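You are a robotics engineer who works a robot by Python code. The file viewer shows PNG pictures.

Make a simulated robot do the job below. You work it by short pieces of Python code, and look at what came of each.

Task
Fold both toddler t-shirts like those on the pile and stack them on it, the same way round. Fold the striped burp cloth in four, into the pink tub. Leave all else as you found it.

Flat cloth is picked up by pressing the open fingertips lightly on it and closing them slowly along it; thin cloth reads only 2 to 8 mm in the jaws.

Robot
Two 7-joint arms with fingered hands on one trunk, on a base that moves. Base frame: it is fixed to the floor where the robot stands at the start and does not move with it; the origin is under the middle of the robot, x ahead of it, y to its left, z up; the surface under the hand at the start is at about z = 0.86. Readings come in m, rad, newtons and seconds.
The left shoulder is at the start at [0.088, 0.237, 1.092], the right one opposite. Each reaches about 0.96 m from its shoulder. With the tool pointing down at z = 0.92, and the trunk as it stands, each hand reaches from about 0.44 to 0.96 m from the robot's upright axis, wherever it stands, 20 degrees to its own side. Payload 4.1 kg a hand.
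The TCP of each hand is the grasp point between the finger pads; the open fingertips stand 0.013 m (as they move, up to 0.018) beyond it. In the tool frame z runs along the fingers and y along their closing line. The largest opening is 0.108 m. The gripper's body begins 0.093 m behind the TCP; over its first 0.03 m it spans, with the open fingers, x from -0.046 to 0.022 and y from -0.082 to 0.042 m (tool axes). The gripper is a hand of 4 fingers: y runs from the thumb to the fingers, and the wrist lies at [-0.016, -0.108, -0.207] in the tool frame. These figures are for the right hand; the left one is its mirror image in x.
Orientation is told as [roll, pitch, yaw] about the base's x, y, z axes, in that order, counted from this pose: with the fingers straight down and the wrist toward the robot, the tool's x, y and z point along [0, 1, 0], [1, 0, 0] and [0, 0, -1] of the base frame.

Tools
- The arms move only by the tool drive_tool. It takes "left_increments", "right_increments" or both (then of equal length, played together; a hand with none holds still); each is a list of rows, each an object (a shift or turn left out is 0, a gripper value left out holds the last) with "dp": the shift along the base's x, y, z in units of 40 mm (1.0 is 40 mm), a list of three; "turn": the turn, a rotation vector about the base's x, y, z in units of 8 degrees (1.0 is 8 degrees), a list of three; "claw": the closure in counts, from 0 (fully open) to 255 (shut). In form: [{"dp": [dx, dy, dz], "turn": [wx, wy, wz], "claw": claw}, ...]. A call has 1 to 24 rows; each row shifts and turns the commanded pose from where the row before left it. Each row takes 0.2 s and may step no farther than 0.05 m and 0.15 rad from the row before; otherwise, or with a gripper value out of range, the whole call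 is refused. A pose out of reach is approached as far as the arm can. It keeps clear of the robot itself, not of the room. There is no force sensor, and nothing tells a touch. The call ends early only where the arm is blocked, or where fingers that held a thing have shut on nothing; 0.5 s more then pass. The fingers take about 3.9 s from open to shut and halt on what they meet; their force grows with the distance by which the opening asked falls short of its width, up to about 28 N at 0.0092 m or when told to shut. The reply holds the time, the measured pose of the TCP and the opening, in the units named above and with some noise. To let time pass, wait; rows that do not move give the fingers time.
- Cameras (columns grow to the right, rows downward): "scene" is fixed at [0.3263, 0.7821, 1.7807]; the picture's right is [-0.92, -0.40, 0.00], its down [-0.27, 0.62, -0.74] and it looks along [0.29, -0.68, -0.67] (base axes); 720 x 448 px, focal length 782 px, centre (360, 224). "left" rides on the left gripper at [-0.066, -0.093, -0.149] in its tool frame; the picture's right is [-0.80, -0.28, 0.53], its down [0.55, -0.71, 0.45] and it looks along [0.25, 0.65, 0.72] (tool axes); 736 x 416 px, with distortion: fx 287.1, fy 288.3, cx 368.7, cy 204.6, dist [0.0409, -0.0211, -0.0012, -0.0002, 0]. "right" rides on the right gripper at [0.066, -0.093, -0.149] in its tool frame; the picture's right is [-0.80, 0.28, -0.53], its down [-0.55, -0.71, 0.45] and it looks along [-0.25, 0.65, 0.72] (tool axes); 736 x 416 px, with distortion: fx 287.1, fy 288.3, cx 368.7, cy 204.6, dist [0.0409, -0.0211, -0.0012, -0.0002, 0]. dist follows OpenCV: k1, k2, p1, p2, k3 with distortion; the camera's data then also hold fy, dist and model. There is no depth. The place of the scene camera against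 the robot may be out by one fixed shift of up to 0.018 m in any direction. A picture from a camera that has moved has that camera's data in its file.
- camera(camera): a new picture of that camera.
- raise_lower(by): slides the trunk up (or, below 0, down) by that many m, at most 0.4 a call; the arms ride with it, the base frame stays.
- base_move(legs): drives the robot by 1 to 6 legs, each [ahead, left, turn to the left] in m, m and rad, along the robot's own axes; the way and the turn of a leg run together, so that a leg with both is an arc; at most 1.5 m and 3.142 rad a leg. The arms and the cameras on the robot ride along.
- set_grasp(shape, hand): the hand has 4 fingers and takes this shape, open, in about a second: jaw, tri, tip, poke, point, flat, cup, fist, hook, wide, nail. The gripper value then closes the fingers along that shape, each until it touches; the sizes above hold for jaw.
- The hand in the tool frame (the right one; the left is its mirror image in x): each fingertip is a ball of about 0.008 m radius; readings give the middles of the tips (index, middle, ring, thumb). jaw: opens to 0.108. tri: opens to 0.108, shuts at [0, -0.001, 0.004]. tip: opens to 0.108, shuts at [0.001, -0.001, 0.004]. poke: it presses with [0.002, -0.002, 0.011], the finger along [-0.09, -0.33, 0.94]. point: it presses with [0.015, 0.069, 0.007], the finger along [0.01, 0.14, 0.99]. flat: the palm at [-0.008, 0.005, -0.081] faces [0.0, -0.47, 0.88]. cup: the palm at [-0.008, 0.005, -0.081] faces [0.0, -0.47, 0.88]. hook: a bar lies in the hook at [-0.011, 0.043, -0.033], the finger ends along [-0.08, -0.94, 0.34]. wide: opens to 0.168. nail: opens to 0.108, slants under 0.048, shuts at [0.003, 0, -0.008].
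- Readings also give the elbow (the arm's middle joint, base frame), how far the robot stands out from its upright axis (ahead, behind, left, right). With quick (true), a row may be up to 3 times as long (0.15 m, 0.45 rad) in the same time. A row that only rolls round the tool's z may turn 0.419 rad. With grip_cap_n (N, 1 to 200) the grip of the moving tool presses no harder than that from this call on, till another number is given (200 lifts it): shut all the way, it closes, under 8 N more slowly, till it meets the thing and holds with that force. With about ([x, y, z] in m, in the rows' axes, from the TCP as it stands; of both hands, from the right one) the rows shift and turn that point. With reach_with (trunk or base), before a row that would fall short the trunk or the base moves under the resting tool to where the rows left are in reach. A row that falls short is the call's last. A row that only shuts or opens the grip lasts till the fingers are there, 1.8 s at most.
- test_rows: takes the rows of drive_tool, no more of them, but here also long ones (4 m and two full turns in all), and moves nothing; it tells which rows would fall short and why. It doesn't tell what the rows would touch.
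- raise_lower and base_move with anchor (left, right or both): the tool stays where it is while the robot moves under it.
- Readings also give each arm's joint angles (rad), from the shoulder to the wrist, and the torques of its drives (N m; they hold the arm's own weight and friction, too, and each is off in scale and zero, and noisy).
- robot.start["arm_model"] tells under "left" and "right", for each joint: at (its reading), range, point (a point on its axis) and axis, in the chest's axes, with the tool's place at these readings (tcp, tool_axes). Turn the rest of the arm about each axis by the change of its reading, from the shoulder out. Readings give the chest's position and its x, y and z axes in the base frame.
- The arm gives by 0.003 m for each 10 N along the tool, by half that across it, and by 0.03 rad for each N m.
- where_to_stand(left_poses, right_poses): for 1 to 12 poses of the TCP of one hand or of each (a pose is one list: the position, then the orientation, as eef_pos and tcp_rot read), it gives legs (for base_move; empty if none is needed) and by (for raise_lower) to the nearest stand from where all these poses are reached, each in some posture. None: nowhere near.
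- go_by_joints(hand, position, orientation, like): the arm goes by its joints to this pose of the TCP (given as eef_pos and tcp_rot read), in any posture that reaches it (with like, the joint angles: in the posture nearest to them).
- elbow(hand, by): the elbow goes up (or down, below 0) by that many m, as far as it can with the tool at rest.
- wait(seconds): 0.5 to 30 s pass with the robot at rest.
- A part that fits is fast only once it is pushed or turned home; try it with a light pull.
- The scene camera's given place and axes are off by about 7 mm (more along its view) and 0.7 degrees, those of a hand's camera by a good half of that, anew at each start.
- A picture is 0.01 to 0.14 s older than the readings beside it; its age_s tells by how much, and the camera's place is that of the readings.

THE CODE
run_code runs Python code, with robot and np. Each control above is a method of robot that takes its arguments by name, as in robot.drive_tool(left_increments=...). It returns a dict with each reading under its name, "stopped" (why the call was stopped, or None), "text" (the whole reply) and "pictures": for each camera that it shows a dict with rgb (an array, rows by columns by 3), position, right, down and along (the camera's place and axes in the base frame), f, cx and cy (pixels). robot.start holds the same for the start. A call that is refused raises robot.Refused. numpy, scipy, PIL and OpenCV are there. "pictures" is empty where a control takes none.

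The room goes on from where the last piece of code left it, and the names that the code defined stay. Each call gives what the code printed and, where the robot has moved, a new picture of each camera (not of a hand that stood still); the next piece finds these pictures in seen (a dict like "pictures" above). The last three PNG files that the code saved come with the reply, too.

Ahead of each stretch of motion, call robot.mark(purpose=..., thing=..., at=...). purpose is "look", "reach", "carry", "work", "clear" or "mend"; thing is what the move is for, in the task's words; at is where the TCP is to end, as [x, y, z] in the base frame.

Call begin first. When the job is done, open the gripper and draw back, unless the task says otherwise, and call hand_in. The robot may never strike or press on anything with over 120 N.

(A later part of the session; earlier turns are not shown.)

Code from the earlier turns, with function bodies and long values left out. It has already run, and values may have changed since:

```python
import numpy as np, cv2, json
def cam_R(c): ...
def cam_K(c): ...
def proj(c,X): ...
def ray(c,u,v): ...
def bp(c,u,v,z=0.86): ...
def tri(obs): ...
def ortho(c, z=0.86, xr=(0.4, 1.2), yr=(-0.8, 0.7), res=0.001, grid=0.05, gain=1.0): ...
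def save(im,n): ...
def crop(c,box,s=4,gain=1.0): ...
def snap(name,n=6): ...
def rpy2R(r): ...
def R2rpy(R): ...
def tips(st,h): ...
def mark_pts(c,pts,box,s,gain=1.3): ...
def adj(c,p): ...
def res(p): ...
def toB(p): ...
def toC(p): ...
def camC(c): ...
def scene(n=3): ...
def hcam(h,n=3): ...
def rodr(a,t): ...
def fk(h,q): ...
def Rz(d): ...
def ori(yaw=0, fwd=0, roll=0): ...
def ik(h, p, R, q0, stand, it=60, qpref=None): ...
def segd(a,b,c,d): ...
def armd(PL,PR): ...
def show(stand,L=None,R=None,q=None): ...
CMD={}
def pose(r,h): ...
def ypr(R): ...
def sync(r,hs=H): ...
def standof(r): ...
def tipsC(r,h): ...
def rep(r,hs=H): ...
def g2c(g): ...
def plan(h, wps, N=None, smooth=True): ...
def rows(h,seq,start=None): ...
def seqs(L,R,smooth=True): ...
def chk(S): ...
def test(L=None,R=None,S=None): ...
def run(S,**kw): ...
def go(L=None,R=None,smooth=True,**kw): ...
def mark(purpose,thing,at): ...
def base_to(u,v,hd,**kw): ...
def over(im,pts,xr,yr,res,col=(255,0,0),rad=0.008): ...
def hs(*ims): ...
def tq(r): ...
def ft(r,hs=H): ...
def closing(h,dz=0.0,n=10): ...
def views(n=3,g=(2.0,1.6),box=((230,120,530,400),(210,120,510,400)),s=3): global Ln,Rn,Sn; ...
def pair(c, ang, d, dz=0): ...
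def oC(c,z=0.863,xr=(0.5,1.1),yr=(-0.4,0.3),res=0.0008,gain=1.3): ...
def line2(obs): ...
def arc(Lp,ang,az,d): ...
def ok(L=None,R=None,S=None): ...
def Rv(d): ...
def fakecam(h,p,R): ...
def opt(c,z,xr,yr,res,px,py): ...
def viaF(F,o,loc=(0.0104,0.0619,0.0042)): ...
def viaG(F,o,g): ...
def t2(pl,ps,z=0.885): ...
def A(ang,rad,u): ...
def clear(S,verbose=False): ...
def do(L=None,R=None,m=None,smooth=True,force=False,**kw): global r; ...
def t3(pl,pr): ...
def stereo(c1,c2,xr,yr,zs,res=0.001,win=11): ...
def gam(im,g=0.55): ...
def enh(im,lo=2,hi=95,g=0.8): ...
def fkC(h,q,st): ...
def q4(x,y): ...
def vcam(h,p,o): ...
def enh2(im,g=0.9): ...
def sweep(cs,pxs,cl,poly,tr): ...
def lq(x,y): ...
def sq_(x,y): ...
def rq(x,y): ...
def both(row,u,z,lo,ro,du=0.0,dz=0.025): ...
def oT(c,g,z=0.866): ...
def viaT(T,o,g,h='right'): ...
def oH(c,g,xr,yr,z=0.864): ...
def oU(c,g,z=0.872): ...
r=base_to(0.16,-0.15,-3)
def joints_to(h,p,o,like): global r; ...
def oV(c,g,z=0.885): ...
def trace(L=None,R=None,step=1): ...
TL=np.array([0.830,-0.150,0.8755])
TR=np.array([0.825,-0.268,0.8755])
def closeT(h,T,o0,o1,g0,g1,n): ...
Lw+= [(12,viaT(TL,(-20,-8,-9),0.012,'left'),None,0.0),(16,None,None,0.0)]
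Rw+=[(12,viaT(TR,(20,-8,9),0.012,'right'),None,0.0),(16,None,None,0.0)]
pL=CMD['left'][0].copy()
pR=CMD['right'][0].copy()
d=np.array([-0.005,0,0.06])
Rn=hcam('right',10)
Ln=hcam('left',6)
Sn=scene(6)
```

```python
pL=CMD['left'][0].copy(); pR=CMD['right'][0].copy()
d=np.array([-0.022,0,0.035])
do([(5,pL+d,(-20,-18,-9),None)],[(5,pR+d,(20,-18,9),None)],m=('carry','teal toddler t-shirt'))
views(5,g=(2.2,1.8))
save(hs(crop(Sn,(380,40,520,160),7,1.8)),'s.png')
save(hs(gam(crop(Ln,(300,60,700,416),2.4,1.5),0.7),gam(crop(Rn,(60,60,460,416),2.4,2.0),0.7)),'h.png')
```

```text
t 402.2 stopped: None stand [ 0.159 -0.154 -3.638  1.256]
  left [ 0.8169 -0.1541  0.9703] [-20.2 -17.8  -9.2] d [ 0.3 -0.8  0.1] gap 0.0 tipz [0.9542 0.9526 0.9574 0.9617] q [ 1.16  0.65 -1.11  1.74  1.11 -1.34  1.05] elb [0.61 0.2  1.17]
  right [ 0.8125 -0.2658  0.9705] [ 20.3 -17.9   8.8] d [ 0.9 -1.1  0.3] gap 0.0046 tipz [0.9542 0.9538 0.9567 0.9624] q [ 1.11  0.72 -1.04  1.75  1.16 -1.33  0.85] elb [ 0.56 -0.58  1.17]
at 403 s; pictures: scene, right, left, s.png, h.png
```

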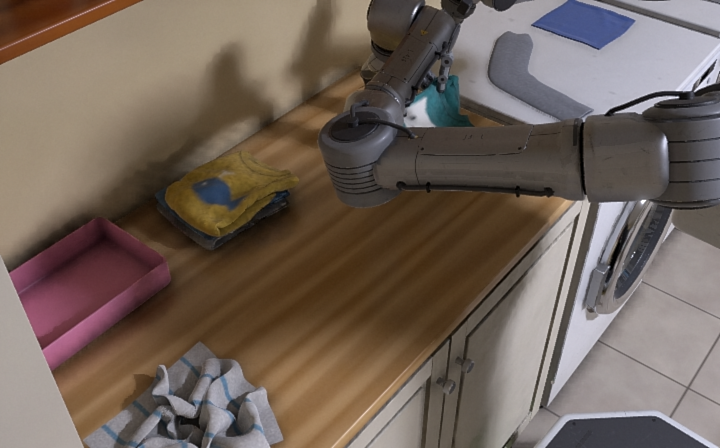

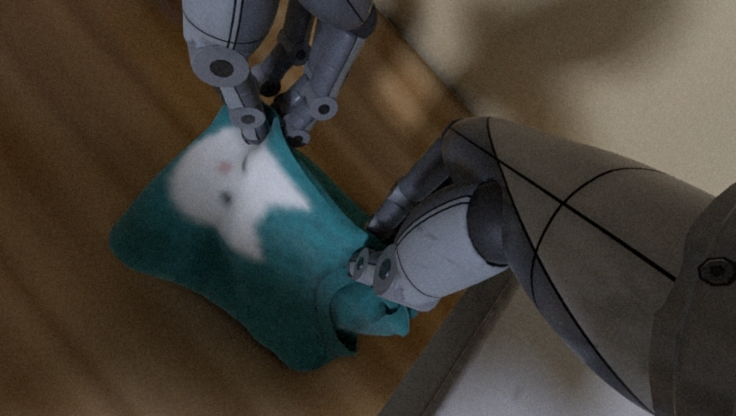

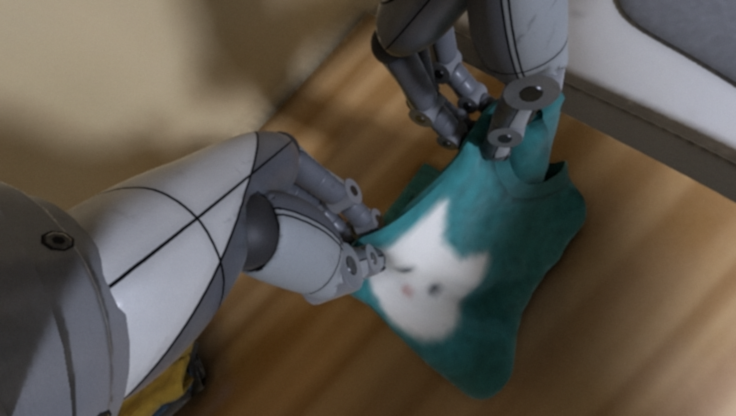

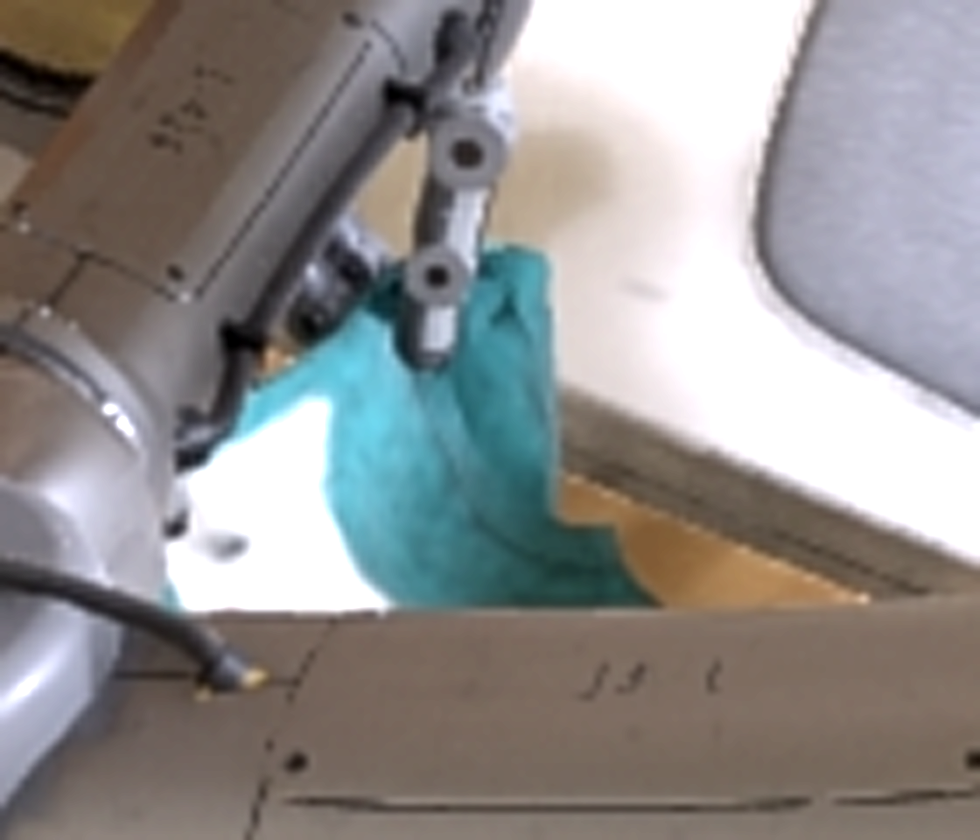

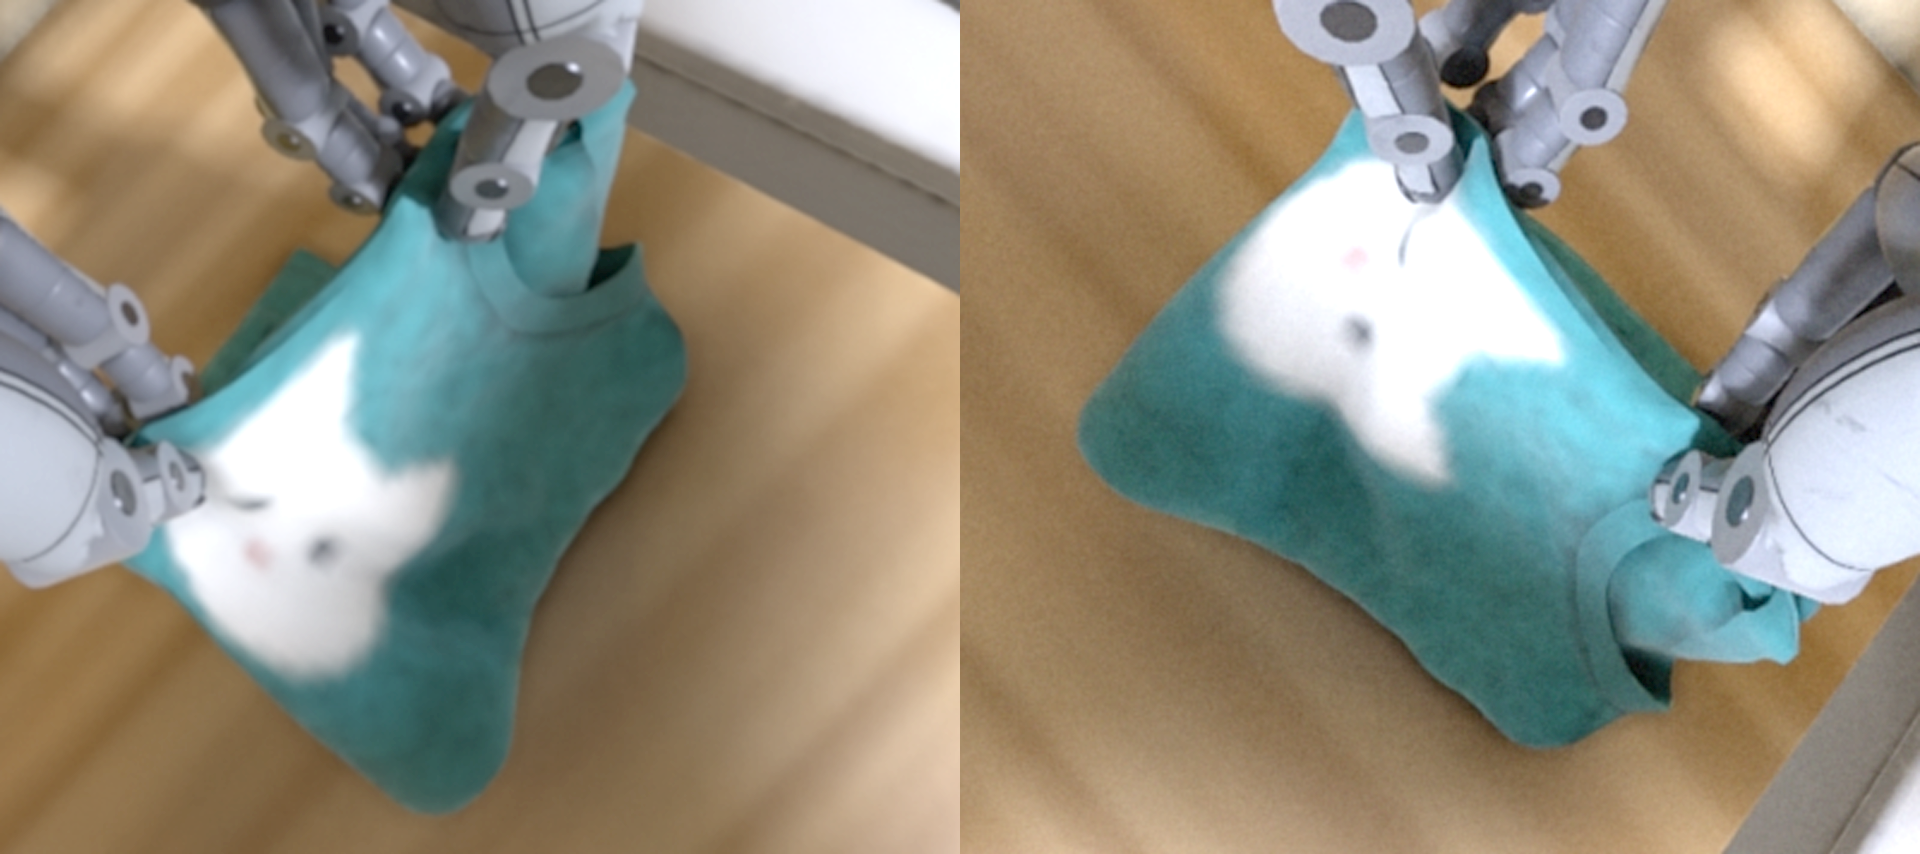

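```python
def onz(c,px,py,z):
    d=ray(c,px,py); return c['position']+d*(z-c['position'][2])/d[2]
print('cams',np.round(Ln['position'],3),np.round(Rn['position'],3))
for z in (0.865,0.88,0.90):
    print(z,'L corner',np.round(onz(Ln,424,164,z),3),'L edge',np.round(onz(Ln,385,218,z),3),'L hem',np.round(onz(Ln,440,171,z),3),'R edge',np.round(onz(Rn,60+(1530-960)/2.4,60+215/2.4,z),3),np.round(onz(Rn,60+(1700-960)/2.4,60+375/2.4,z),3))
print('near corners',tri([(Ln,300+440/2.4,60+812/2.4),(Rn,60+(1080-960)/2.4,60+440/2.4)]),tri([(Ln,300+685/2.4,60+365/2.4),(Rn,60+(1545-960)/2.4,60+745/2.4)]))
save(hs(oV(Ln,1.6,0.868),oV(Rn,2.0,0.868)),'s.png')
save(hs(enh2(crop(Ln,(340,130,480,260),6,1.5)),enh2(crop(Rn,(260,110,400,240),6,2.0))),'h.png')
```

```text
cams [ 0.765 -0.179  1.15 ] [ 0.762 -0.24   1.15 ]
0.865 L corner [ 0.878 -0.254  0.865] L edge [ 0.869 -0.184  0.865] L hem [ 0.86  -0.259  0.865] R edge [ 0.873 -0.144  0.865] [ 0.881 -0.247  0.865]
0.88 L corner [ 0.872 -0.25   0.88 ] L edge [ 0.864 -0.184  0.88 ] L hem [ 0.855 -0.254  0.88 ] R edge [ 0.867 -0.149  0.88 ] [ 0.875 -0.247  0.88 ]
0.9 L corner [ 0.864 -0.245  0.9  ] L edge [ 0.856 -0.183  0.9  ] L hem [ 0.848 -0.249  0.9  ] R edge [ 0.859 -0.156  0.9  ] [ 0.867 -0.246  0.9  ]
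near corners (array([ 0.71061142, -0.13827525,  0.90681904]), [array([1.9, 2.2]), array([ 2.5, -1.4])]) (array([ 0.73892998, -0.30634653,  0.86070173]), [array([-0.3, -0.2]), array([-0.3,  0.3])])
at 403 s; pictures: s.png, h.png
```

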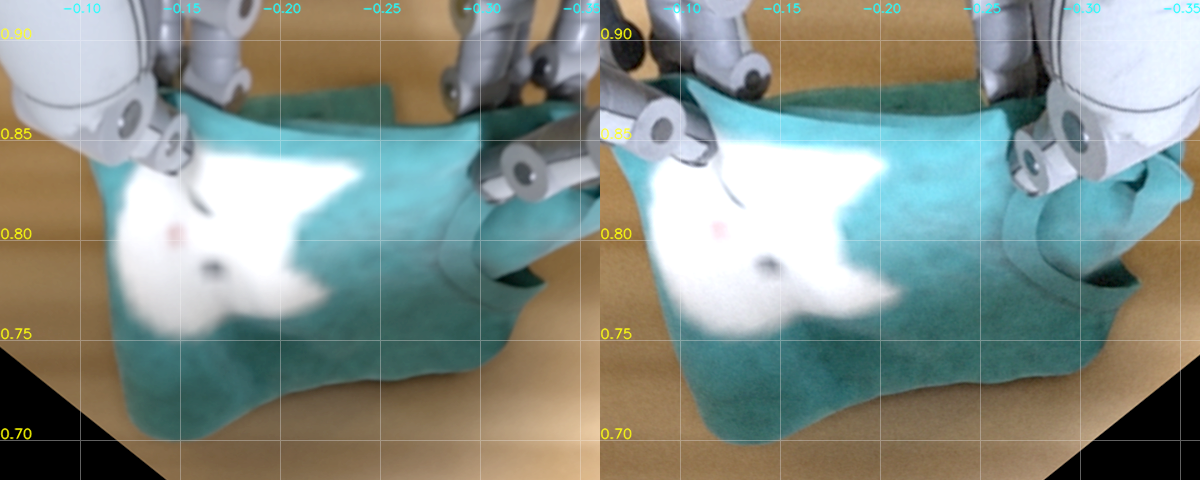

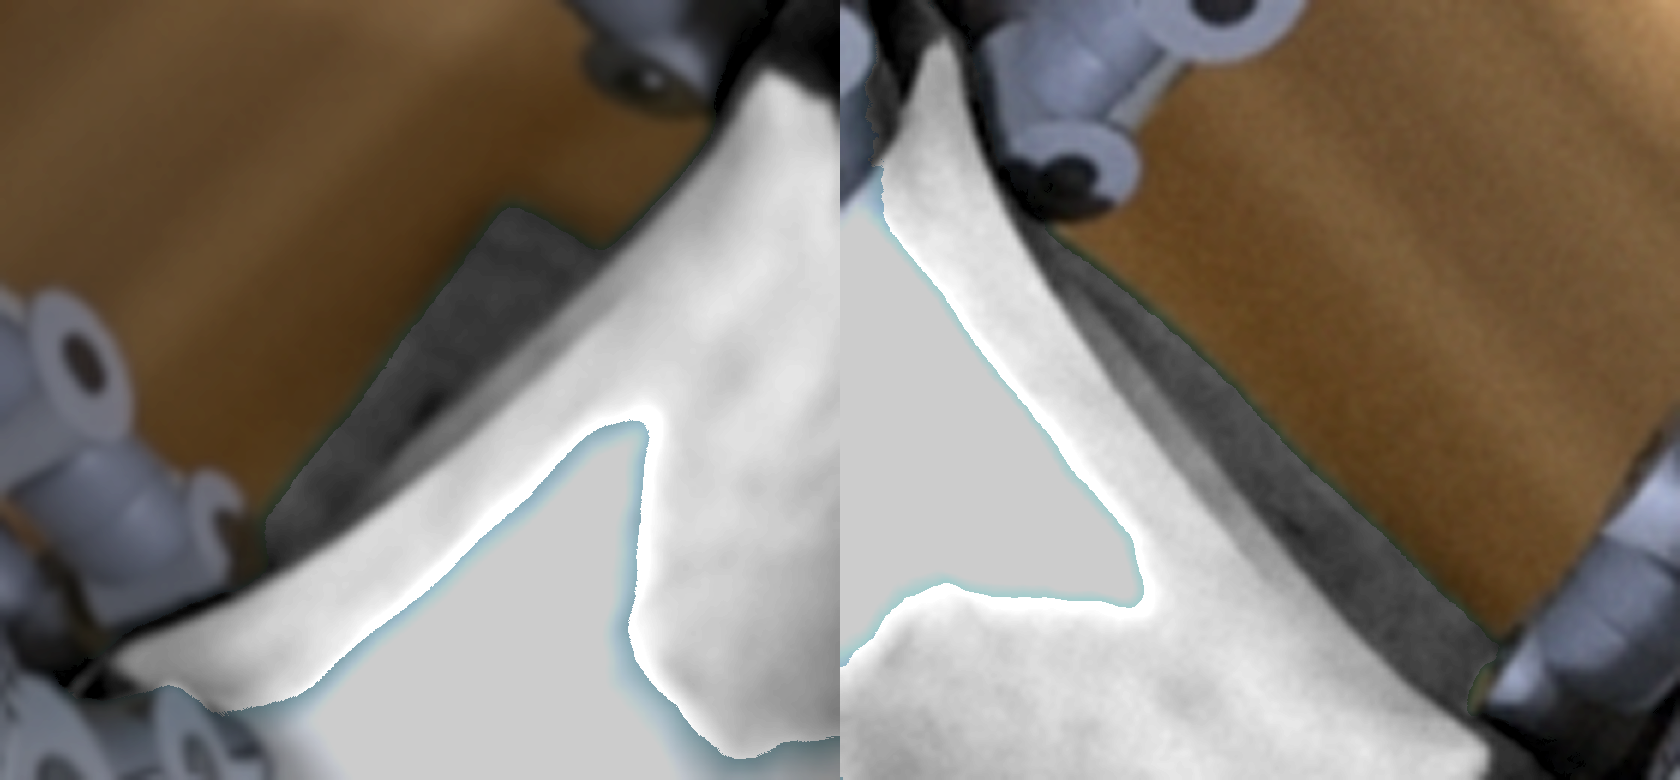

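```python
Lw=[(4,(0.826,-0.128,0.945),(-16,-24,-9),None),(10,(0.838,-0.100,0.899),(-12,-32,-9),None)]
Rw=[(4,(0.832,-0.239,0.945),(24,-24,9),None),(10,(0.854,-0.210,0.899),(28,-32,9),None)]
trace(Lw,Rw,3)
do(Lw,Rw,m=('mend','teal toddler t-shirt'))
views(5,g=(2.2,1.8))
def oW(c,g,z=0.875): return gam(ortho(c,z,(0.68,0.92),(-0.32,-0.02),0.0005,gain=g),0.7)
save(hs(oW(Ln,1.6),oW(Rn,2.0),oW(Sn,1.6)),'s.png')
save(hs(gam(crop(Ln,(300,60,700,416),2.4,1.5),0.7),gam(crop(Rn,(60,60,460,416),2.4,2.0),0.7)),'h.png')
```

```text
0  l [ 1.16  0.66 -1.11  1.68  1.14 -1.33  1.02] el [0.61 0.2  1.17] e 0.000 r [ 1.14  0.65 -1.07  1.64  1.2  -1.33  0.79] el [ 0.56 -0.56  1.17] e 0.000 0.11
3  l [ 1.16  0.65 -1.13  1.6   1.21 -1.34  1.  ] el [0.61 0.19 1.17] e 0.000 r [ 1.2   0.55 -1.11  1.45  1.28 -1.34  0.67] el [ 0.58 -0.52  1.17] e 0.000 0.11
6  l [ 1.15  0.64 -1.14  1.5   1.26 -1.34  0.96] el [0.61 0.19 1.17] e 0.000 r [ 1.24  0.44 -1.15  1.25  1.33 -1.35  0.56] el [ 0.59 -0.48  1.17] e 0.000 0.11
9  l [ 1.15  0.6  -1.16  1.39  1.31 -1.35  0.91] el [0.61 0.18 1.16] e 0.000 r [ 1.27  0.31 -1.17  1.    1.38 -1.36  0.42] el [ 0.6  -0.42  1.17] e 0.000 0.11
every row is in reach
t 405.2 stopped: None stand [ 0.159 -0.154 -3.638  1.254]
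  left [ 0.8387 -0.1003  0.9004] [-12.6 -32.   -9.5] d [ 0.7 -0.3  1.4] gap 0.0 tipz [0.882  0.8809 0.887  0.8915] q [ 1.14  0.61 -1.14  1.44  1.29 -1.37  0.94] elb [0.62 0.19 1.16]
  right [ 0.8545 -0.2096  0.899 ] [ 28.6 -31.8   9.1] d [ 0.5  0.4 -0. ] gap 0.0046 tipz [0.8807 0.8804 0.884  0.8921] q [ 1.24  0.36 -1.13  1.12  1.34 -1.39  0.47] elb [ 0.6  -0.44  1.16]
at 405 s; pictures: scene, right, left, s.png, h.png
```

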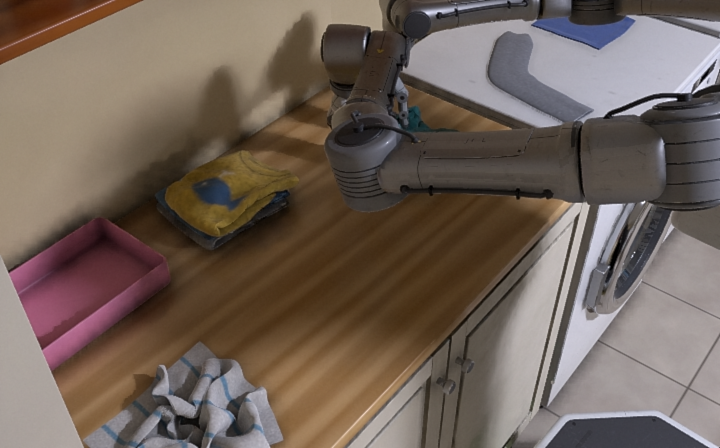

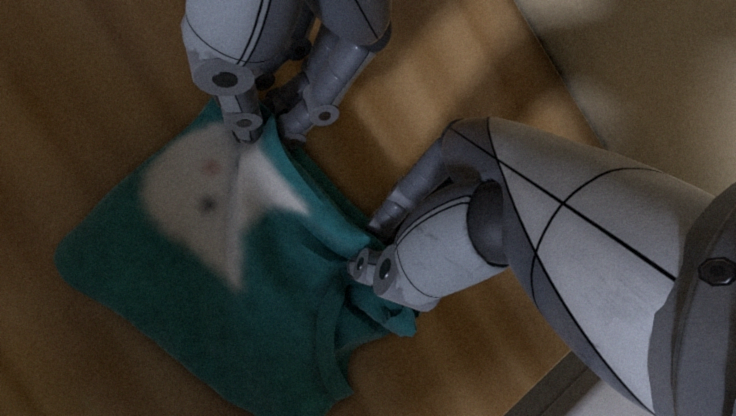

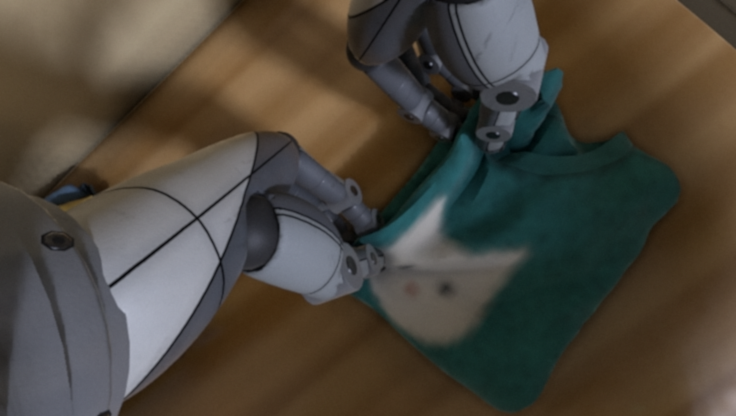

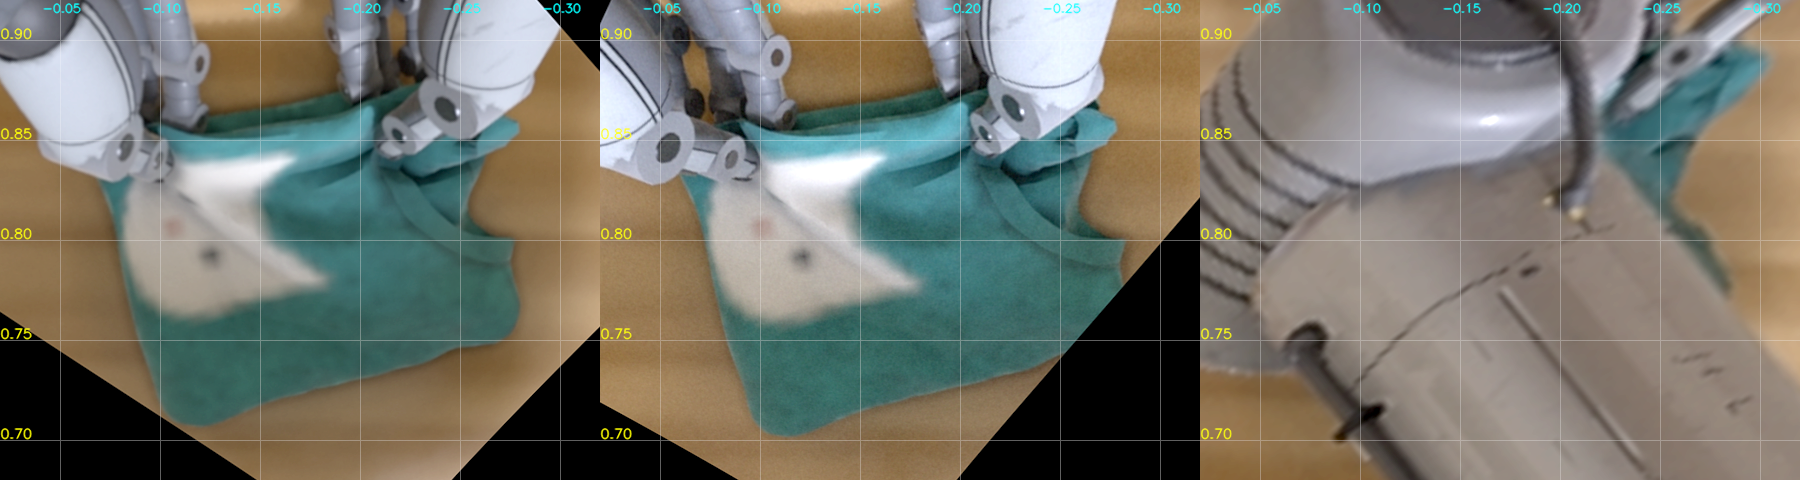

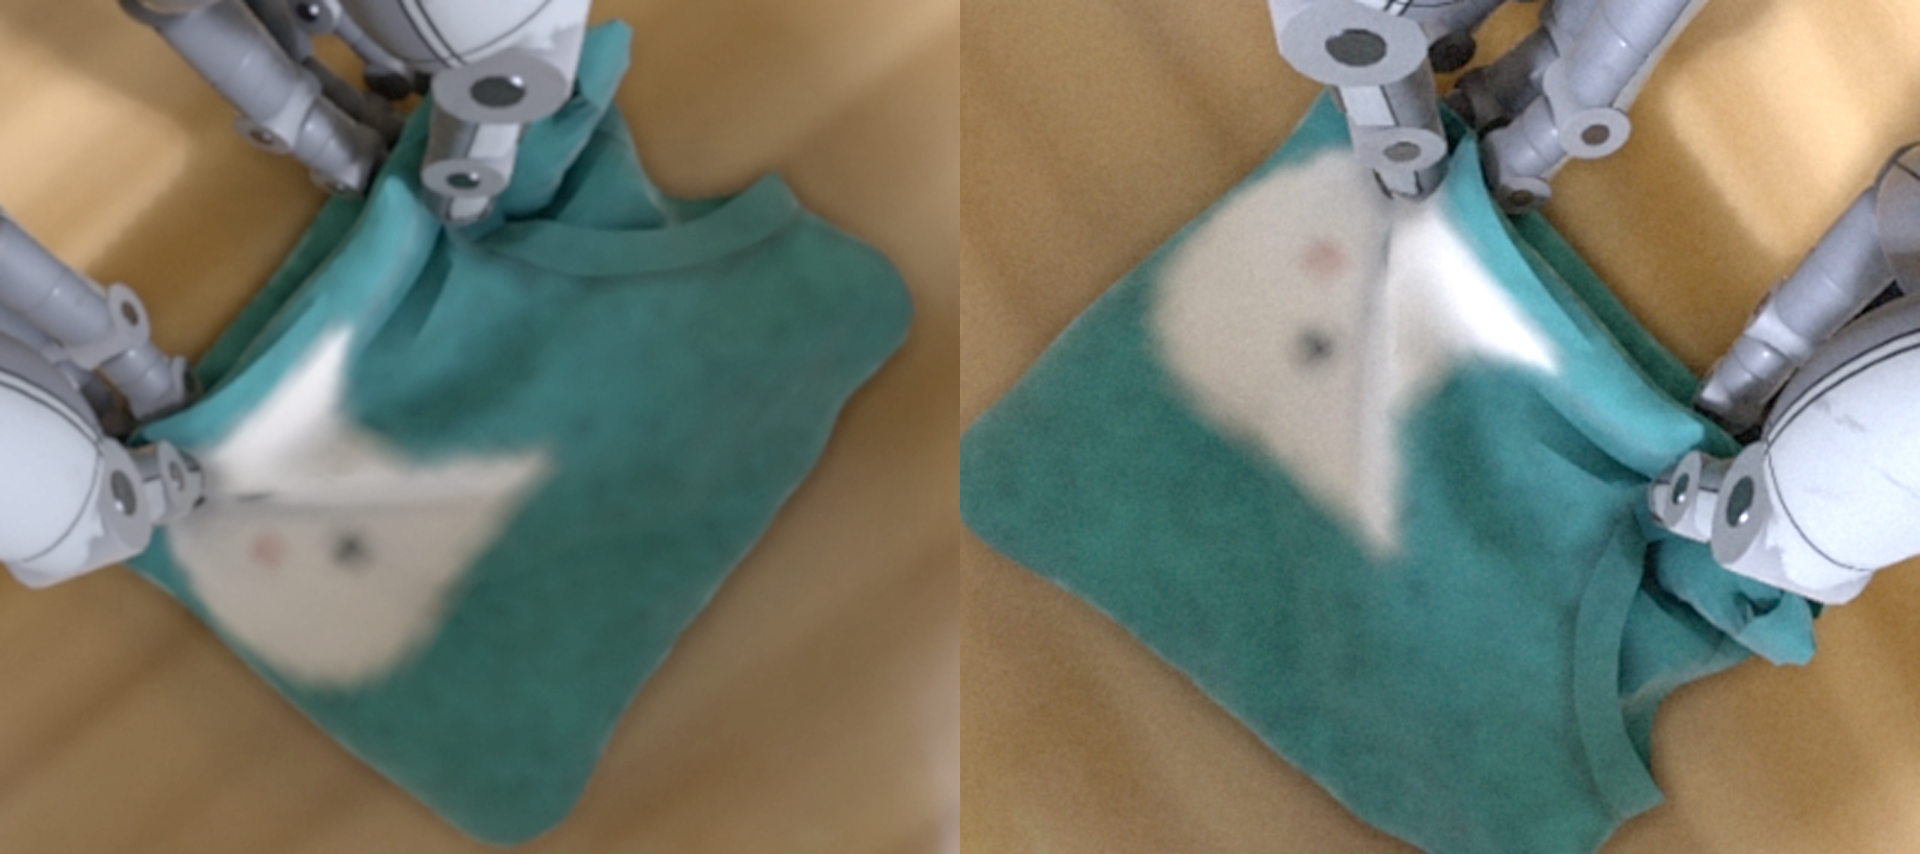

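```python
TL=tipsC(r,'left')[3]; TR=tipsC(r,'right')[3]; print(TL,TR)
w=np.array([0.98,0.2,0])
def rel(h,T,yaw,roll,k):
    W=[]
    for n,d,z,f,g in[(2,0.010*k,0.899,-32,0.0),(6,0.012*k+0.004,0.897,-24,0.024),(10,0.012*k+0.030,0.893,-12,0.03),(14,0.012*k+0.03,0.945,-8,0.04)]:
        P=T+w*d; P[2]=z; W.append((n,viaT(P,(yaw,f,roll),max(g,0.003),h),(yaw,f,roll),g))
    return W
Lw=rel('left',TL,-12,-9,0.3); Rw=rel('right',TR,28,9,1.0)
trace(Lw,Rw,3)
```

```text
[ 0.8389645  -0.10349673  0.89954653] [ 0.84927058 -0.20966288  0.90007285]
0  l [ 1.15  0.58 -1.15  1.35  1.3  -1.36  0.89] el [0.61 0.17 1.16] e 0.000 r [ 1.28  0.27 -1.14  0.92  1.36 -1.37  0.38] el [ 0.6  -0.41  1.17] e 0.000 0.11
3  l [ 1.14  0.58 -1.16  1.35  1.25 -1.29  0.9 ] el [0.61 0.17 1.15] e 0.000 r [ 1.27  0.27 -1.14  0.92  1.33 -1.3   0.37] el [ 0.6  -0.41  1.16] e 0.000 0.1
6  l [ 1.11  0.61 -1.16  1.42  1.13 -1.2   0.94] el [0.61 0.18 1.15] e 0.000 r [ 1.23  0.31 -1.13  1.02  1.26 -1.2   0.41] el [ 0.59 -0.43  1.15] e 0.000 0.09
9  l [ 1.07  0.64 -1.16  1.46  0.97 -1.09  0.99] el [0.6  0.2  1.14] e 0.000 r [ 1.18  0.35 -1.11  1.09  1.17 -1.05  0.44] el [ 0.59 -0.45  1.14] e 0.000 0.09
12  l [ 1.08  0.67 -1.14  1.53  0.94 -1.11  1.02] el [0.6  0.21 1.15] e 0.000 r [ 1.19  0.39 -1.09  1.18  1.14 -1.06  0.48] el [ 0.59 -0.46  1.15] e 0.000 0.09
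13  l [ 1.1   0.69 -1.12  1.56  0.94 -1.13  1.03] el [0.6  0.21 1.16] e 0.000 r [ 1.21  0.41 -1.08  1.22  1.14 -1.07  0.51] el [ 0.59 -0.47  1.16] e 0.000 0.08
every row is in reach
at 405 s; pictures: scene
```

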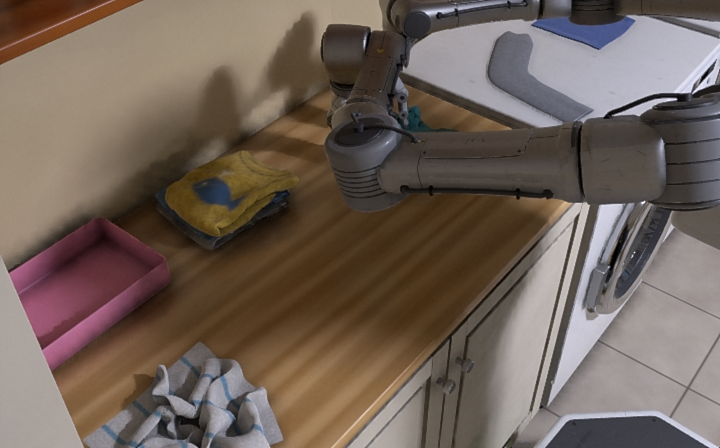

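```python
Lw[-1]=(15,Lw[-1][1]+np.array([-0.02,0.03,0.02]),(-20,-4,-9),0.04); Rw[-1]=(15,Rw[-1][1]+np.array([-0.02,-0.01,0.02]),(28,-4,9),0.04)
do(Lw,Rw,m=('mend','teal toddler t-shirt'))
views(5,g=(2.2,1.8))
save(hs(oW(Ln,1.6,0.885),oW(Rn,2.0,0.885),oW(Sn,1.6,0.885)),'s.png')
save(hs(gam(crop(Ln,(300,60,700,416),2.4,1.5),0.7),gam(crop(Rn,(60,60,460,416),2.4,2.0),0.7)),'h.png')
```

```text
t 409.7 stopped: None stand [ 0.159 -0.154 -3.638  1.256]
  left [ 0.8792 -0.0748  0.9652] [-20.1  -3.9  -8.9] d [ 0.1 -0.7  0.9] gap 0.0403 tipz [0.953  0.95   0.9503 0.956 ] q [ 1.06  0.82 -1.1   1.76  0.94 -1.07  0.95] elb [0.58 0.27 1.16]
  right [ 0.8947 -0.1975  0.9639] [28.1 -4.   8.6] d [ 0.1 -0.8 -0.4] gap 0.0402 tipz [0.9514 0.9484 0.9495 0.9547] q [ 1.14  0.55 -1.07  1.5   1.04 -1.07  0.65] elb [ 0.58 -0.52  1.15]
at 410 s; pictures: scene, right, left, s.png, h.png
```

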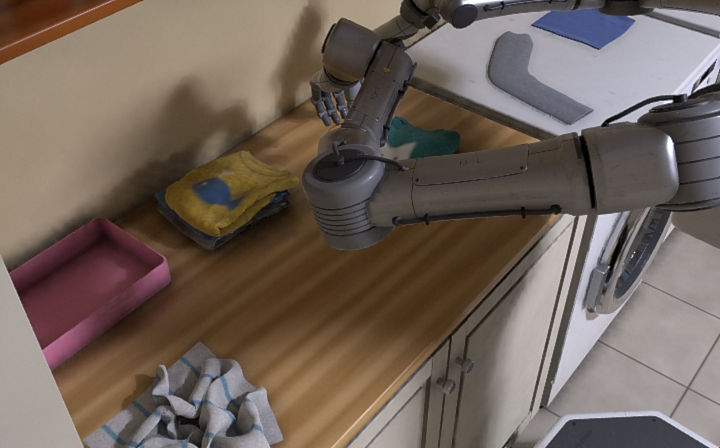

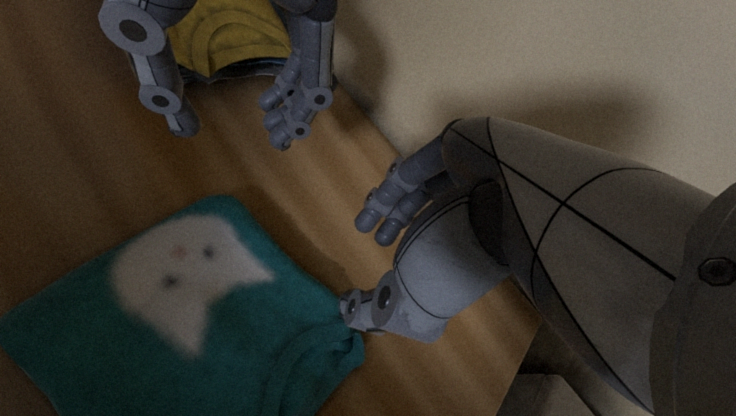

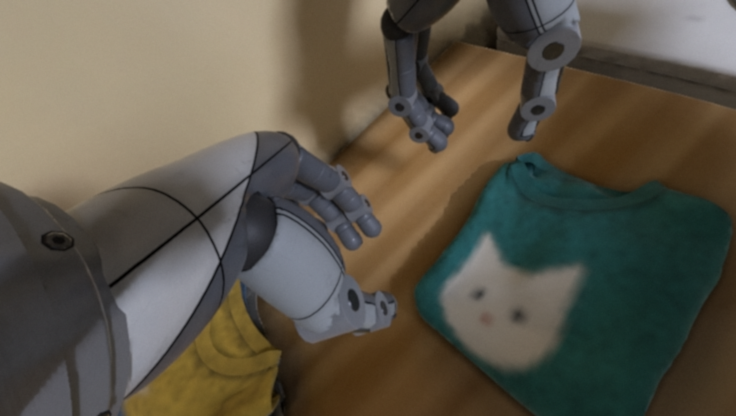

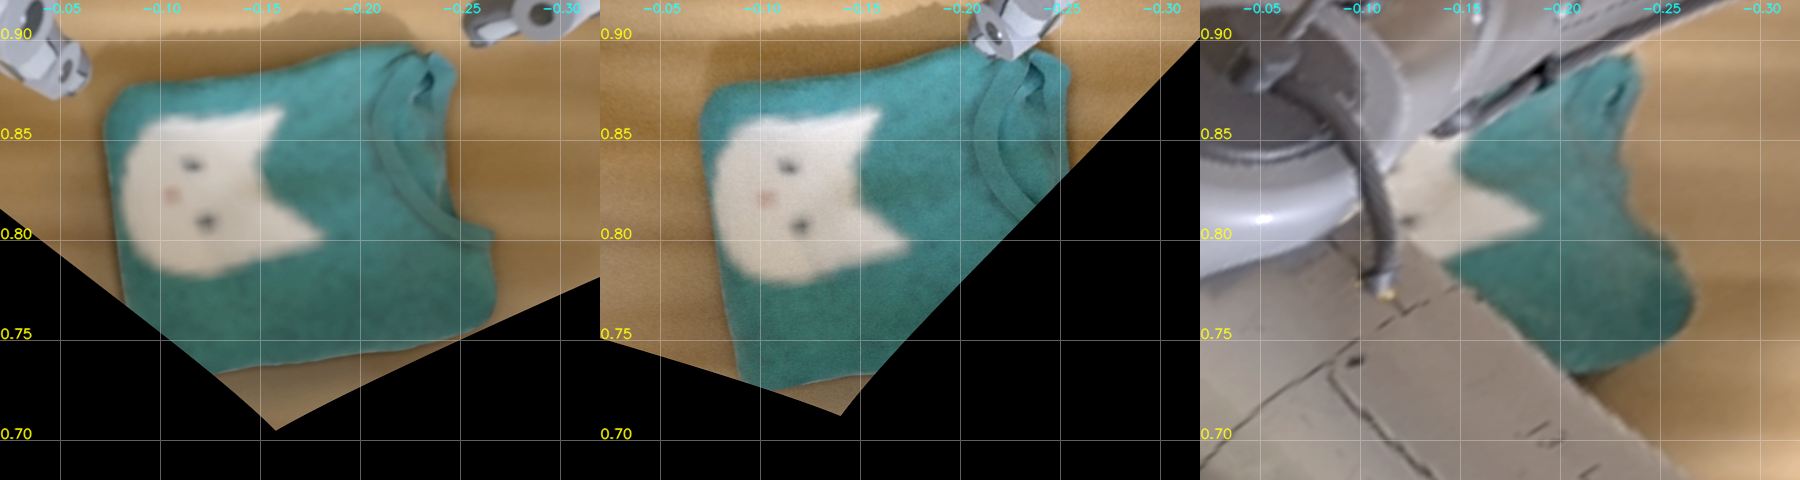

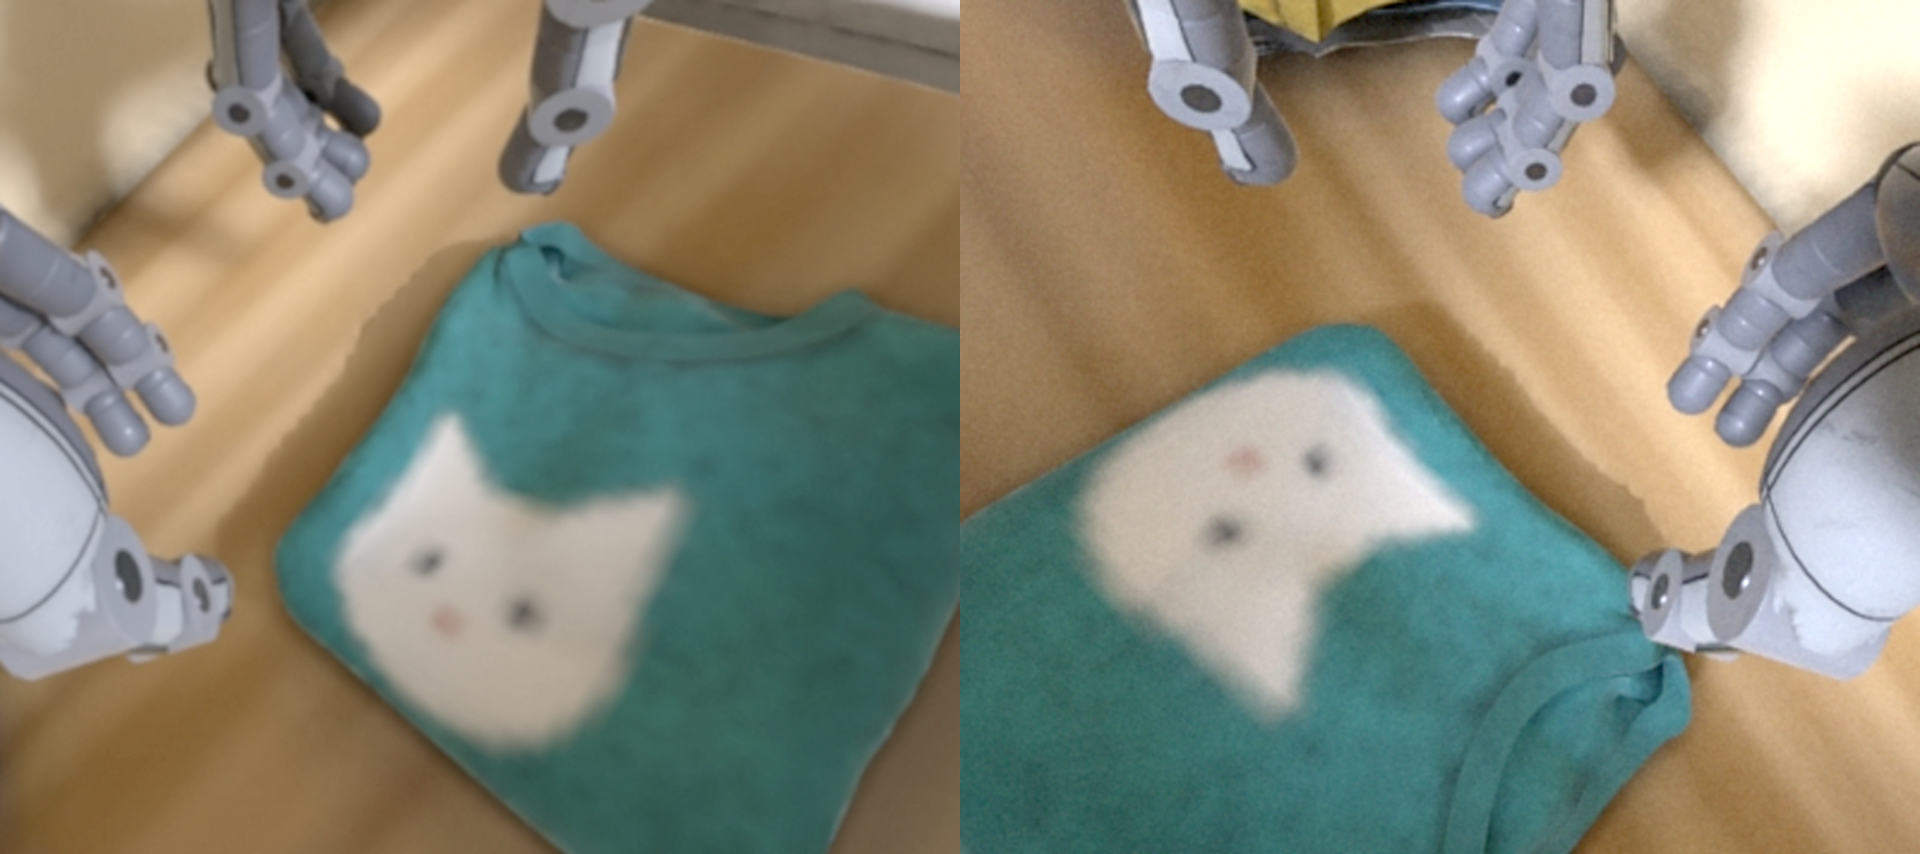

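```python
print(r['text'][:1500])
qL=np.array(r['left_joint angles']); st=standof(r)
print('shoulder',ik('left',CMD['left'][0],CMD['left'][1],qL,st,it=3)[3][:2].round(3))
for roll in (5,12,18):
  for stand in [(0.185,0.0,-4,1.255),(0.185,0.05,-4,1.255),(0.185,0.05,-4,1.15)]:
    print(roll,stand); q={'left':qL}
    q=show(st,((0.80,-0.10,0.88),(-82,15,roll)),None,q)
    for p,o in [((0.975,0.07,1.10),(-96,0,roll)),((0.98,0.15,1.03),(-96,20,roll)),((0.985,0.215,0.955),(-96,45,roll))]:
        q=show(stand,(p,o),None,q)
```

```text
time: 409.7
left_eef_pos: [0.8251, -0.3128, 0.9652]
left_tcp_rot: [-0.155, 0.068, -0.628]
left_finger_gap: 0.0403
left_shape: jaw
left_fingertips: [[-0.0089, 0.0269, 0.0038], [0.0086, 0.0283, 0.004], [0.0279, 0.0281, 0.0007], [0.0023, -0.0281, 0.0028]]
left_joint angles: [1.058, 0.82, -1.096, 1.756, 0.941, -1.073, 0.949]
left_joint torques: [21.92, 8.97, 10.58, 2.77, -1.27, 0.53, 0.25]
left_elbow: [0.633, 0.097, 1.165]
right_eef_pos: [0.8064, -0.4351, 0.9639]
right_tcp_rot: [0.15, 0.07, 0.213]
right_finger_gap: 0.0402
right_shape: jaw
right_fingertips: [[0.0088, 0.0279, 0.0039], [-0.0086, 0.0279, 0.0043], [-0.0281, 0.0279, 0.0003], [-0.0018, -0.0276, 0.0029]]
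right_joint angles: [1.143, 0.553, -1.066, 1.504, 1.038, -1.073, 0.649]
right_joint torques: [24.41, 5.25, 12.2, 5.49, -0.9, 0.48, 0.18]
right_elbow: [0.415, -0.658, 1.152]
left joints allow a turn about the tool's z of: [1.745, -1.396]
right joints allow a turn about the tool's z of: [1.222, -1.222]
trunk travel left (down, up): [-0.762, 0.178]
robot x, y, heading: [0.1106, -0.192, -0.341]
stands out: [0.81, 0.29, 0.51, 0.42]
chest position: [0.1192, -0.1909, 1.2556]
chest axes: [[0.9446, -0.3283, -0.0052], [0.3283, 0.9446, -0.0004], [0.0051, -0.0013, 1.0]]
shoulder [[0.235 0.006 1.256]
 [0.258 0.075 1.267]]
5 (0.185, 0.0, -4, 1.255)
  left ((0.8, -0.1, 0.88), (-82, 15, 5)) err 0.000 0.0 [ 0.96  0.91 -1.22  1.75  1.65 -0.51 -0.62] elbow [0.55 0.3  1.15] wrist [0.78 0.06 1.05]
  left ((0.975, 0.07, 1.1), (-96, 0, 5)) err 0.000 0.0 [ 1.43  0.62 -0.94  0.92  1.88 -1.4  -1.07] elbow [0.67 0.3  1.27] wrist [0.98 0.18 1.31]
  left ((0.98, 0.15, 1.03), (-96, 20, 5)) err 0.000 0.0 [ 1.22  0.59 -0.52  0.65  1.89 -1.53 -1.43] elbow [0.65 0.32 1.2 ] wrist [1.   0.32 1.19]
  left ((0.985, 0.215, 0.955), (-96, 45, 5)) err 0.219 22.2 [ 1.43  0.65  0.23  0.25  1.41 -1.84 -1.83] elbow [0.65 0.34 1.3 ] wrist [0.98 0.45 1.28]
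5 (0.185, 0.05, -4, 1.255)
  left ((0.8, -0.1, 0.88), (-82, 15, 5)) err 0.000 0.0 [ 0.96  0.91 -1.22  1.75  1.65 -0.51 -0.62] elbow [0.55 0.3  1.15] wrist [0.78 0.06 1.05]
  left ((0.975, 0.07, 1.1), (-96, 0, 5)) err 0.000 0.0 [ 1.46  0.52 -0.94  0.87  1.85 -1.37 -1.03] elbow [0.67 0.31 1.27] wrist [0.98 0.18 1.31]
  left ((0.98, 0.15, 1.03), (-96, 20, 5)) err 0.000 0.0 [ 1.21  0.55 -0.56  0.73  1.88 -1.45 -1.35] elbow [0.65 0.36 1.19] wrist [1.   0.32 1.19]
  left ((0.985, 0.215, 0.955), (-96, 45, 5)) err 0.148 20.5 [ 1.33  0.58  0.24  0.25  1.4  -1.76 -1.89] elbow [0.66 0.38 1.25] wrist [0.98 0.48 1.2 ]
5 (0.185, 0.05, -4, 1.15)
  left ((0.8, -0.1, 0.88), (-82, 15, 5)) err 0.000 0.0 [ 0.96  0.91 -1.22  1.75  1.65 -0.51 -0.62] elbow [0.55 0.3  1.15] wrist [0.78 0.06 1.05]
  left ((0.975, 0.07, 1.1), (-96, 0, 5)) err 0.000 0.0 [ 1.63  0.5  -0.88  0.72  1.86 -1.52 -1.03] elbow [0.67 0.29 1.23] wrist [0.98 0.18 1.31]
  left ((0.98, 0.15, 1.03), (-96, 20, 5)) err 0.000 0.0 [ 1.33  0.62 -0.55  0.79  1.93 -1.51 -1.2 ] elbow [0.66 0.37 1.14] wrist [1.   0.32 1.19]
  left ((0.985, 0.215, 0.955), (-96, 45, 5)) err 0.077 11.5 [ 1.09  0.45  0.32  0.41  1.57 -1.81 -1.45] elbow [0.64 0.36 1.04] wrist [0.96 0.43 0.95]
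12 (0.185, 0.0, -4, 1.255)
  left ((0.8, -0.1, 0.88), (-82, 15, 12)) err 0.000 0.0 [ 1.18  0.96 -1.67  1.83  1.15 -0.13 -0.1 ] elbow [0.57 0.29 1.21] wrist [0.75 0.05 1.05]
  left ((0.975, 0.07, 1.1), (-96, 0, 12)) err 0.000 0.0 [ 1.7   0.72 -2.03  0.85 -0.21  1.01  1.43] elbow [0.65 0.32 1.35] wrist [0.96 0.18 1.31]
  left ((0.98, 0.15, 1.03), (-96, 20, 12)) err 0.000 0.0 [ 1.33  0.79 -1.69  0.67 -0.11  1.19  1.15] elbow [0.64 0.37 1.23] wrist [0.97 0.32 1.19]
  left ((0.985, 0.215, 0.955), (-96, 45, 12)) err 0.081 21.3 [ 1.    0.47 -2.54  0.2   1.43  1.76  1.  ] elbow [0.6  0.32 1.06] wrist [0.91 0.41 0.93]
12 (0.185, 0.05, -4, 1.255)
  left ((0.8, -0.1, 0.88), (-82, 15, 12)) err 0.000 0.0 [ 1.18  0.96 -1.67  1.83  1.15 -0.13 -0.1 ] elbow [0.57 0.29 1.21] wrist [0.75 0.05 1.05]
  left ((0.975, 0.07, 1.1), (-96, 0, 12)) err 0.000 0.0 [ 1.72  0.64 -2.05  0.81 -0.19  0.98  1.48] elbow [0.66 0.33 1.35] wrist [0.96 0.18 1.31]
  left ((0.98, 0.15, 1.03), (-96, 20, 12)) err 0.000 0.0 [ 1.35  0.74 -1.69  0.72 -0.12  1.1   1.2 ] elbow [0.65 0.41 1.24] wrist [0.97 0.32 1.19]
  left ((0.985, 0.215, 0.955), (-96, 45, 12)) err 0.147 18.5 [ 1.37  0.67 -2.54  0.43  1.22  1.53  0.65] elbow [0.65 0.4  1.22] wrist [0.97 0.48 1.15]
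12 (0.185, 0.05, -4, 1.15)
  left ((0.8, -0.1, 0.88), (-82, 15, 12)) err 0.000 0.0 [ 1.18  0.96 -1.67  1.83  1.15 -0.13 -0.1 ] elbow [0.57 0.29 1.21] wrist [0.75 0.05 1.05]
  left ((0.975, 0.07, 1.1), (-96, 0, 12)) err 0.000 0.0 [ 1.83  0.63 -2.02  0.69 -0.21  1.17  1.57] elbow [0.65 0.32 1.28] wrist [0.96 0.18 1.31]
  left ((0.98, 0.15, 1.03), (-96, 20, 12)) err 0.000 0.0 [ 1.49  0.81 -1.66  0.76 -0.18  1.16  1.34] elbow [0.65 0.41 1.19] wrist [0.97 0.32 1.19]
  left ((0.985, 0.215, 0.955), (-96, 45, 12)) err 0.000 0.0 [ 1.31  0.62 -2.38  0.35  0.97  1.6   0.96] elbow [0.65 0.38 1.09] wrist [0.98 0.44 1.02]
18 (0.185, 0.0, -4, 1.255)
  left ((0.8, -0.1, 0.88), (-82, 15, 18)) err 0.000 0.0 [ 1.    0.96 -1.49  1.85  0.76 -0.22  0.1 ] elbow [0.55 0.31 1.17] wrist [0.73 0.05 1.05]
  left ((0.975, 0.07, 1.1), (-96, 0, 18)) err 0.000 0.0 [ 1.73  0.79 -2.07  1.01 -0.19  0.84  1.36] elbow [0.65 0.34 1.37] wrist [0.94 0.18 1.3 ]
  left ((0.98, 0.15, 1.03), (-96, 20, 18)) err 0.000 0.0 [ 1.32  0.88 -1.67  0.86 -0.1   1.01  1.08] elbow [0.63 0.4  1.24] wrist [0.95 0.32 1.18]
  left ((0.985, 0.215, 0.955), (-96, 45, 18)) err 0.045 8.9 [ 1.09  0.53 -2.54  0.26  1.3   1.66  0.83] elbow [0.62 0.33 1.1 ] wrist [0.93 0.41 0.99]
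18 (0.185, 0.05, -4, 1.255)
  left ((0.8, -0.1, 0.88), (-82, 15, 18)) err 0.000 0.0 [ 1.    0.96 -1.49  1.85  0.76 -0.22  0.1 ] elbow [0.55 0.31 1.17] wrist [0.73 0.05 1.05]
  left ((0.975, 0.07, 1.1), (-96, 0, 18)) err 0.000 0.0 [ 1.76  0.7  -2.09  0.98 -0.15  0.8   1.4 ] elbow [0.65 0.35 1.37] wrist [0.94 0.18 1.3 ]
  left ((0.98, 0.15, 1.03), (-96, 20, 18)) err 0.000 0.0 [ 1.34  0.83 -1.68  0.9  -0.1   0.92  1.12] elbow [0.64 0.44 1.24] wrist [0.95 0.32 1.18]
  left ((0.985, 0.215, 0.955), (-96, 45, 18)) err 0.018 3.3 [ 1.17  0.51 -2.54  0.28  1.26  1.56  0.77] elbow [0.63 0.36 1.12] wrist [0.95 0.43 1.03]
18 (0.185, 0.05, -4, 1.15)
  left ((0.8, -0.1, 0.88), (-82, 15, 18)) err 0.000 0.0 [ 1.    0.96 -1.49  1.85  0.76 -0.22  0.1 ] elbow [0.55 0.31 1.17] wrist [0.73 0.05 1.05]
  left ((0.975, 0.07, 1.1), (-96, 0, 18)) err 0.000 0.0 [ 1.87  0.71 -2.04  0.88 -0.21  0.98  1.52] elbow [0.64 0.34 1.31] wrist [0.94 0.18 1.3 ]
  left ((0.98, 0.15, 1.03), (-96, 20, 18)) err 0.000 0.0 [ 1.48  0.89 -1.65  0.93 -0.17  0.99  1.28] elbow [0.63 0.44 1.2 ] wrist [0.95 0.32 1.18]
  left ((0.985, 0.215, 0.955), (-96, 45, 18)) err 0.000 0.0 [ 1.15  0.77 -1.43  0.59  0.13  1.32  1.01] elbow [0.62 0.44 1.07] wrist [0.96 0.44 1.02]
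at 410 s; pictures: none, as the robot has not moved
```

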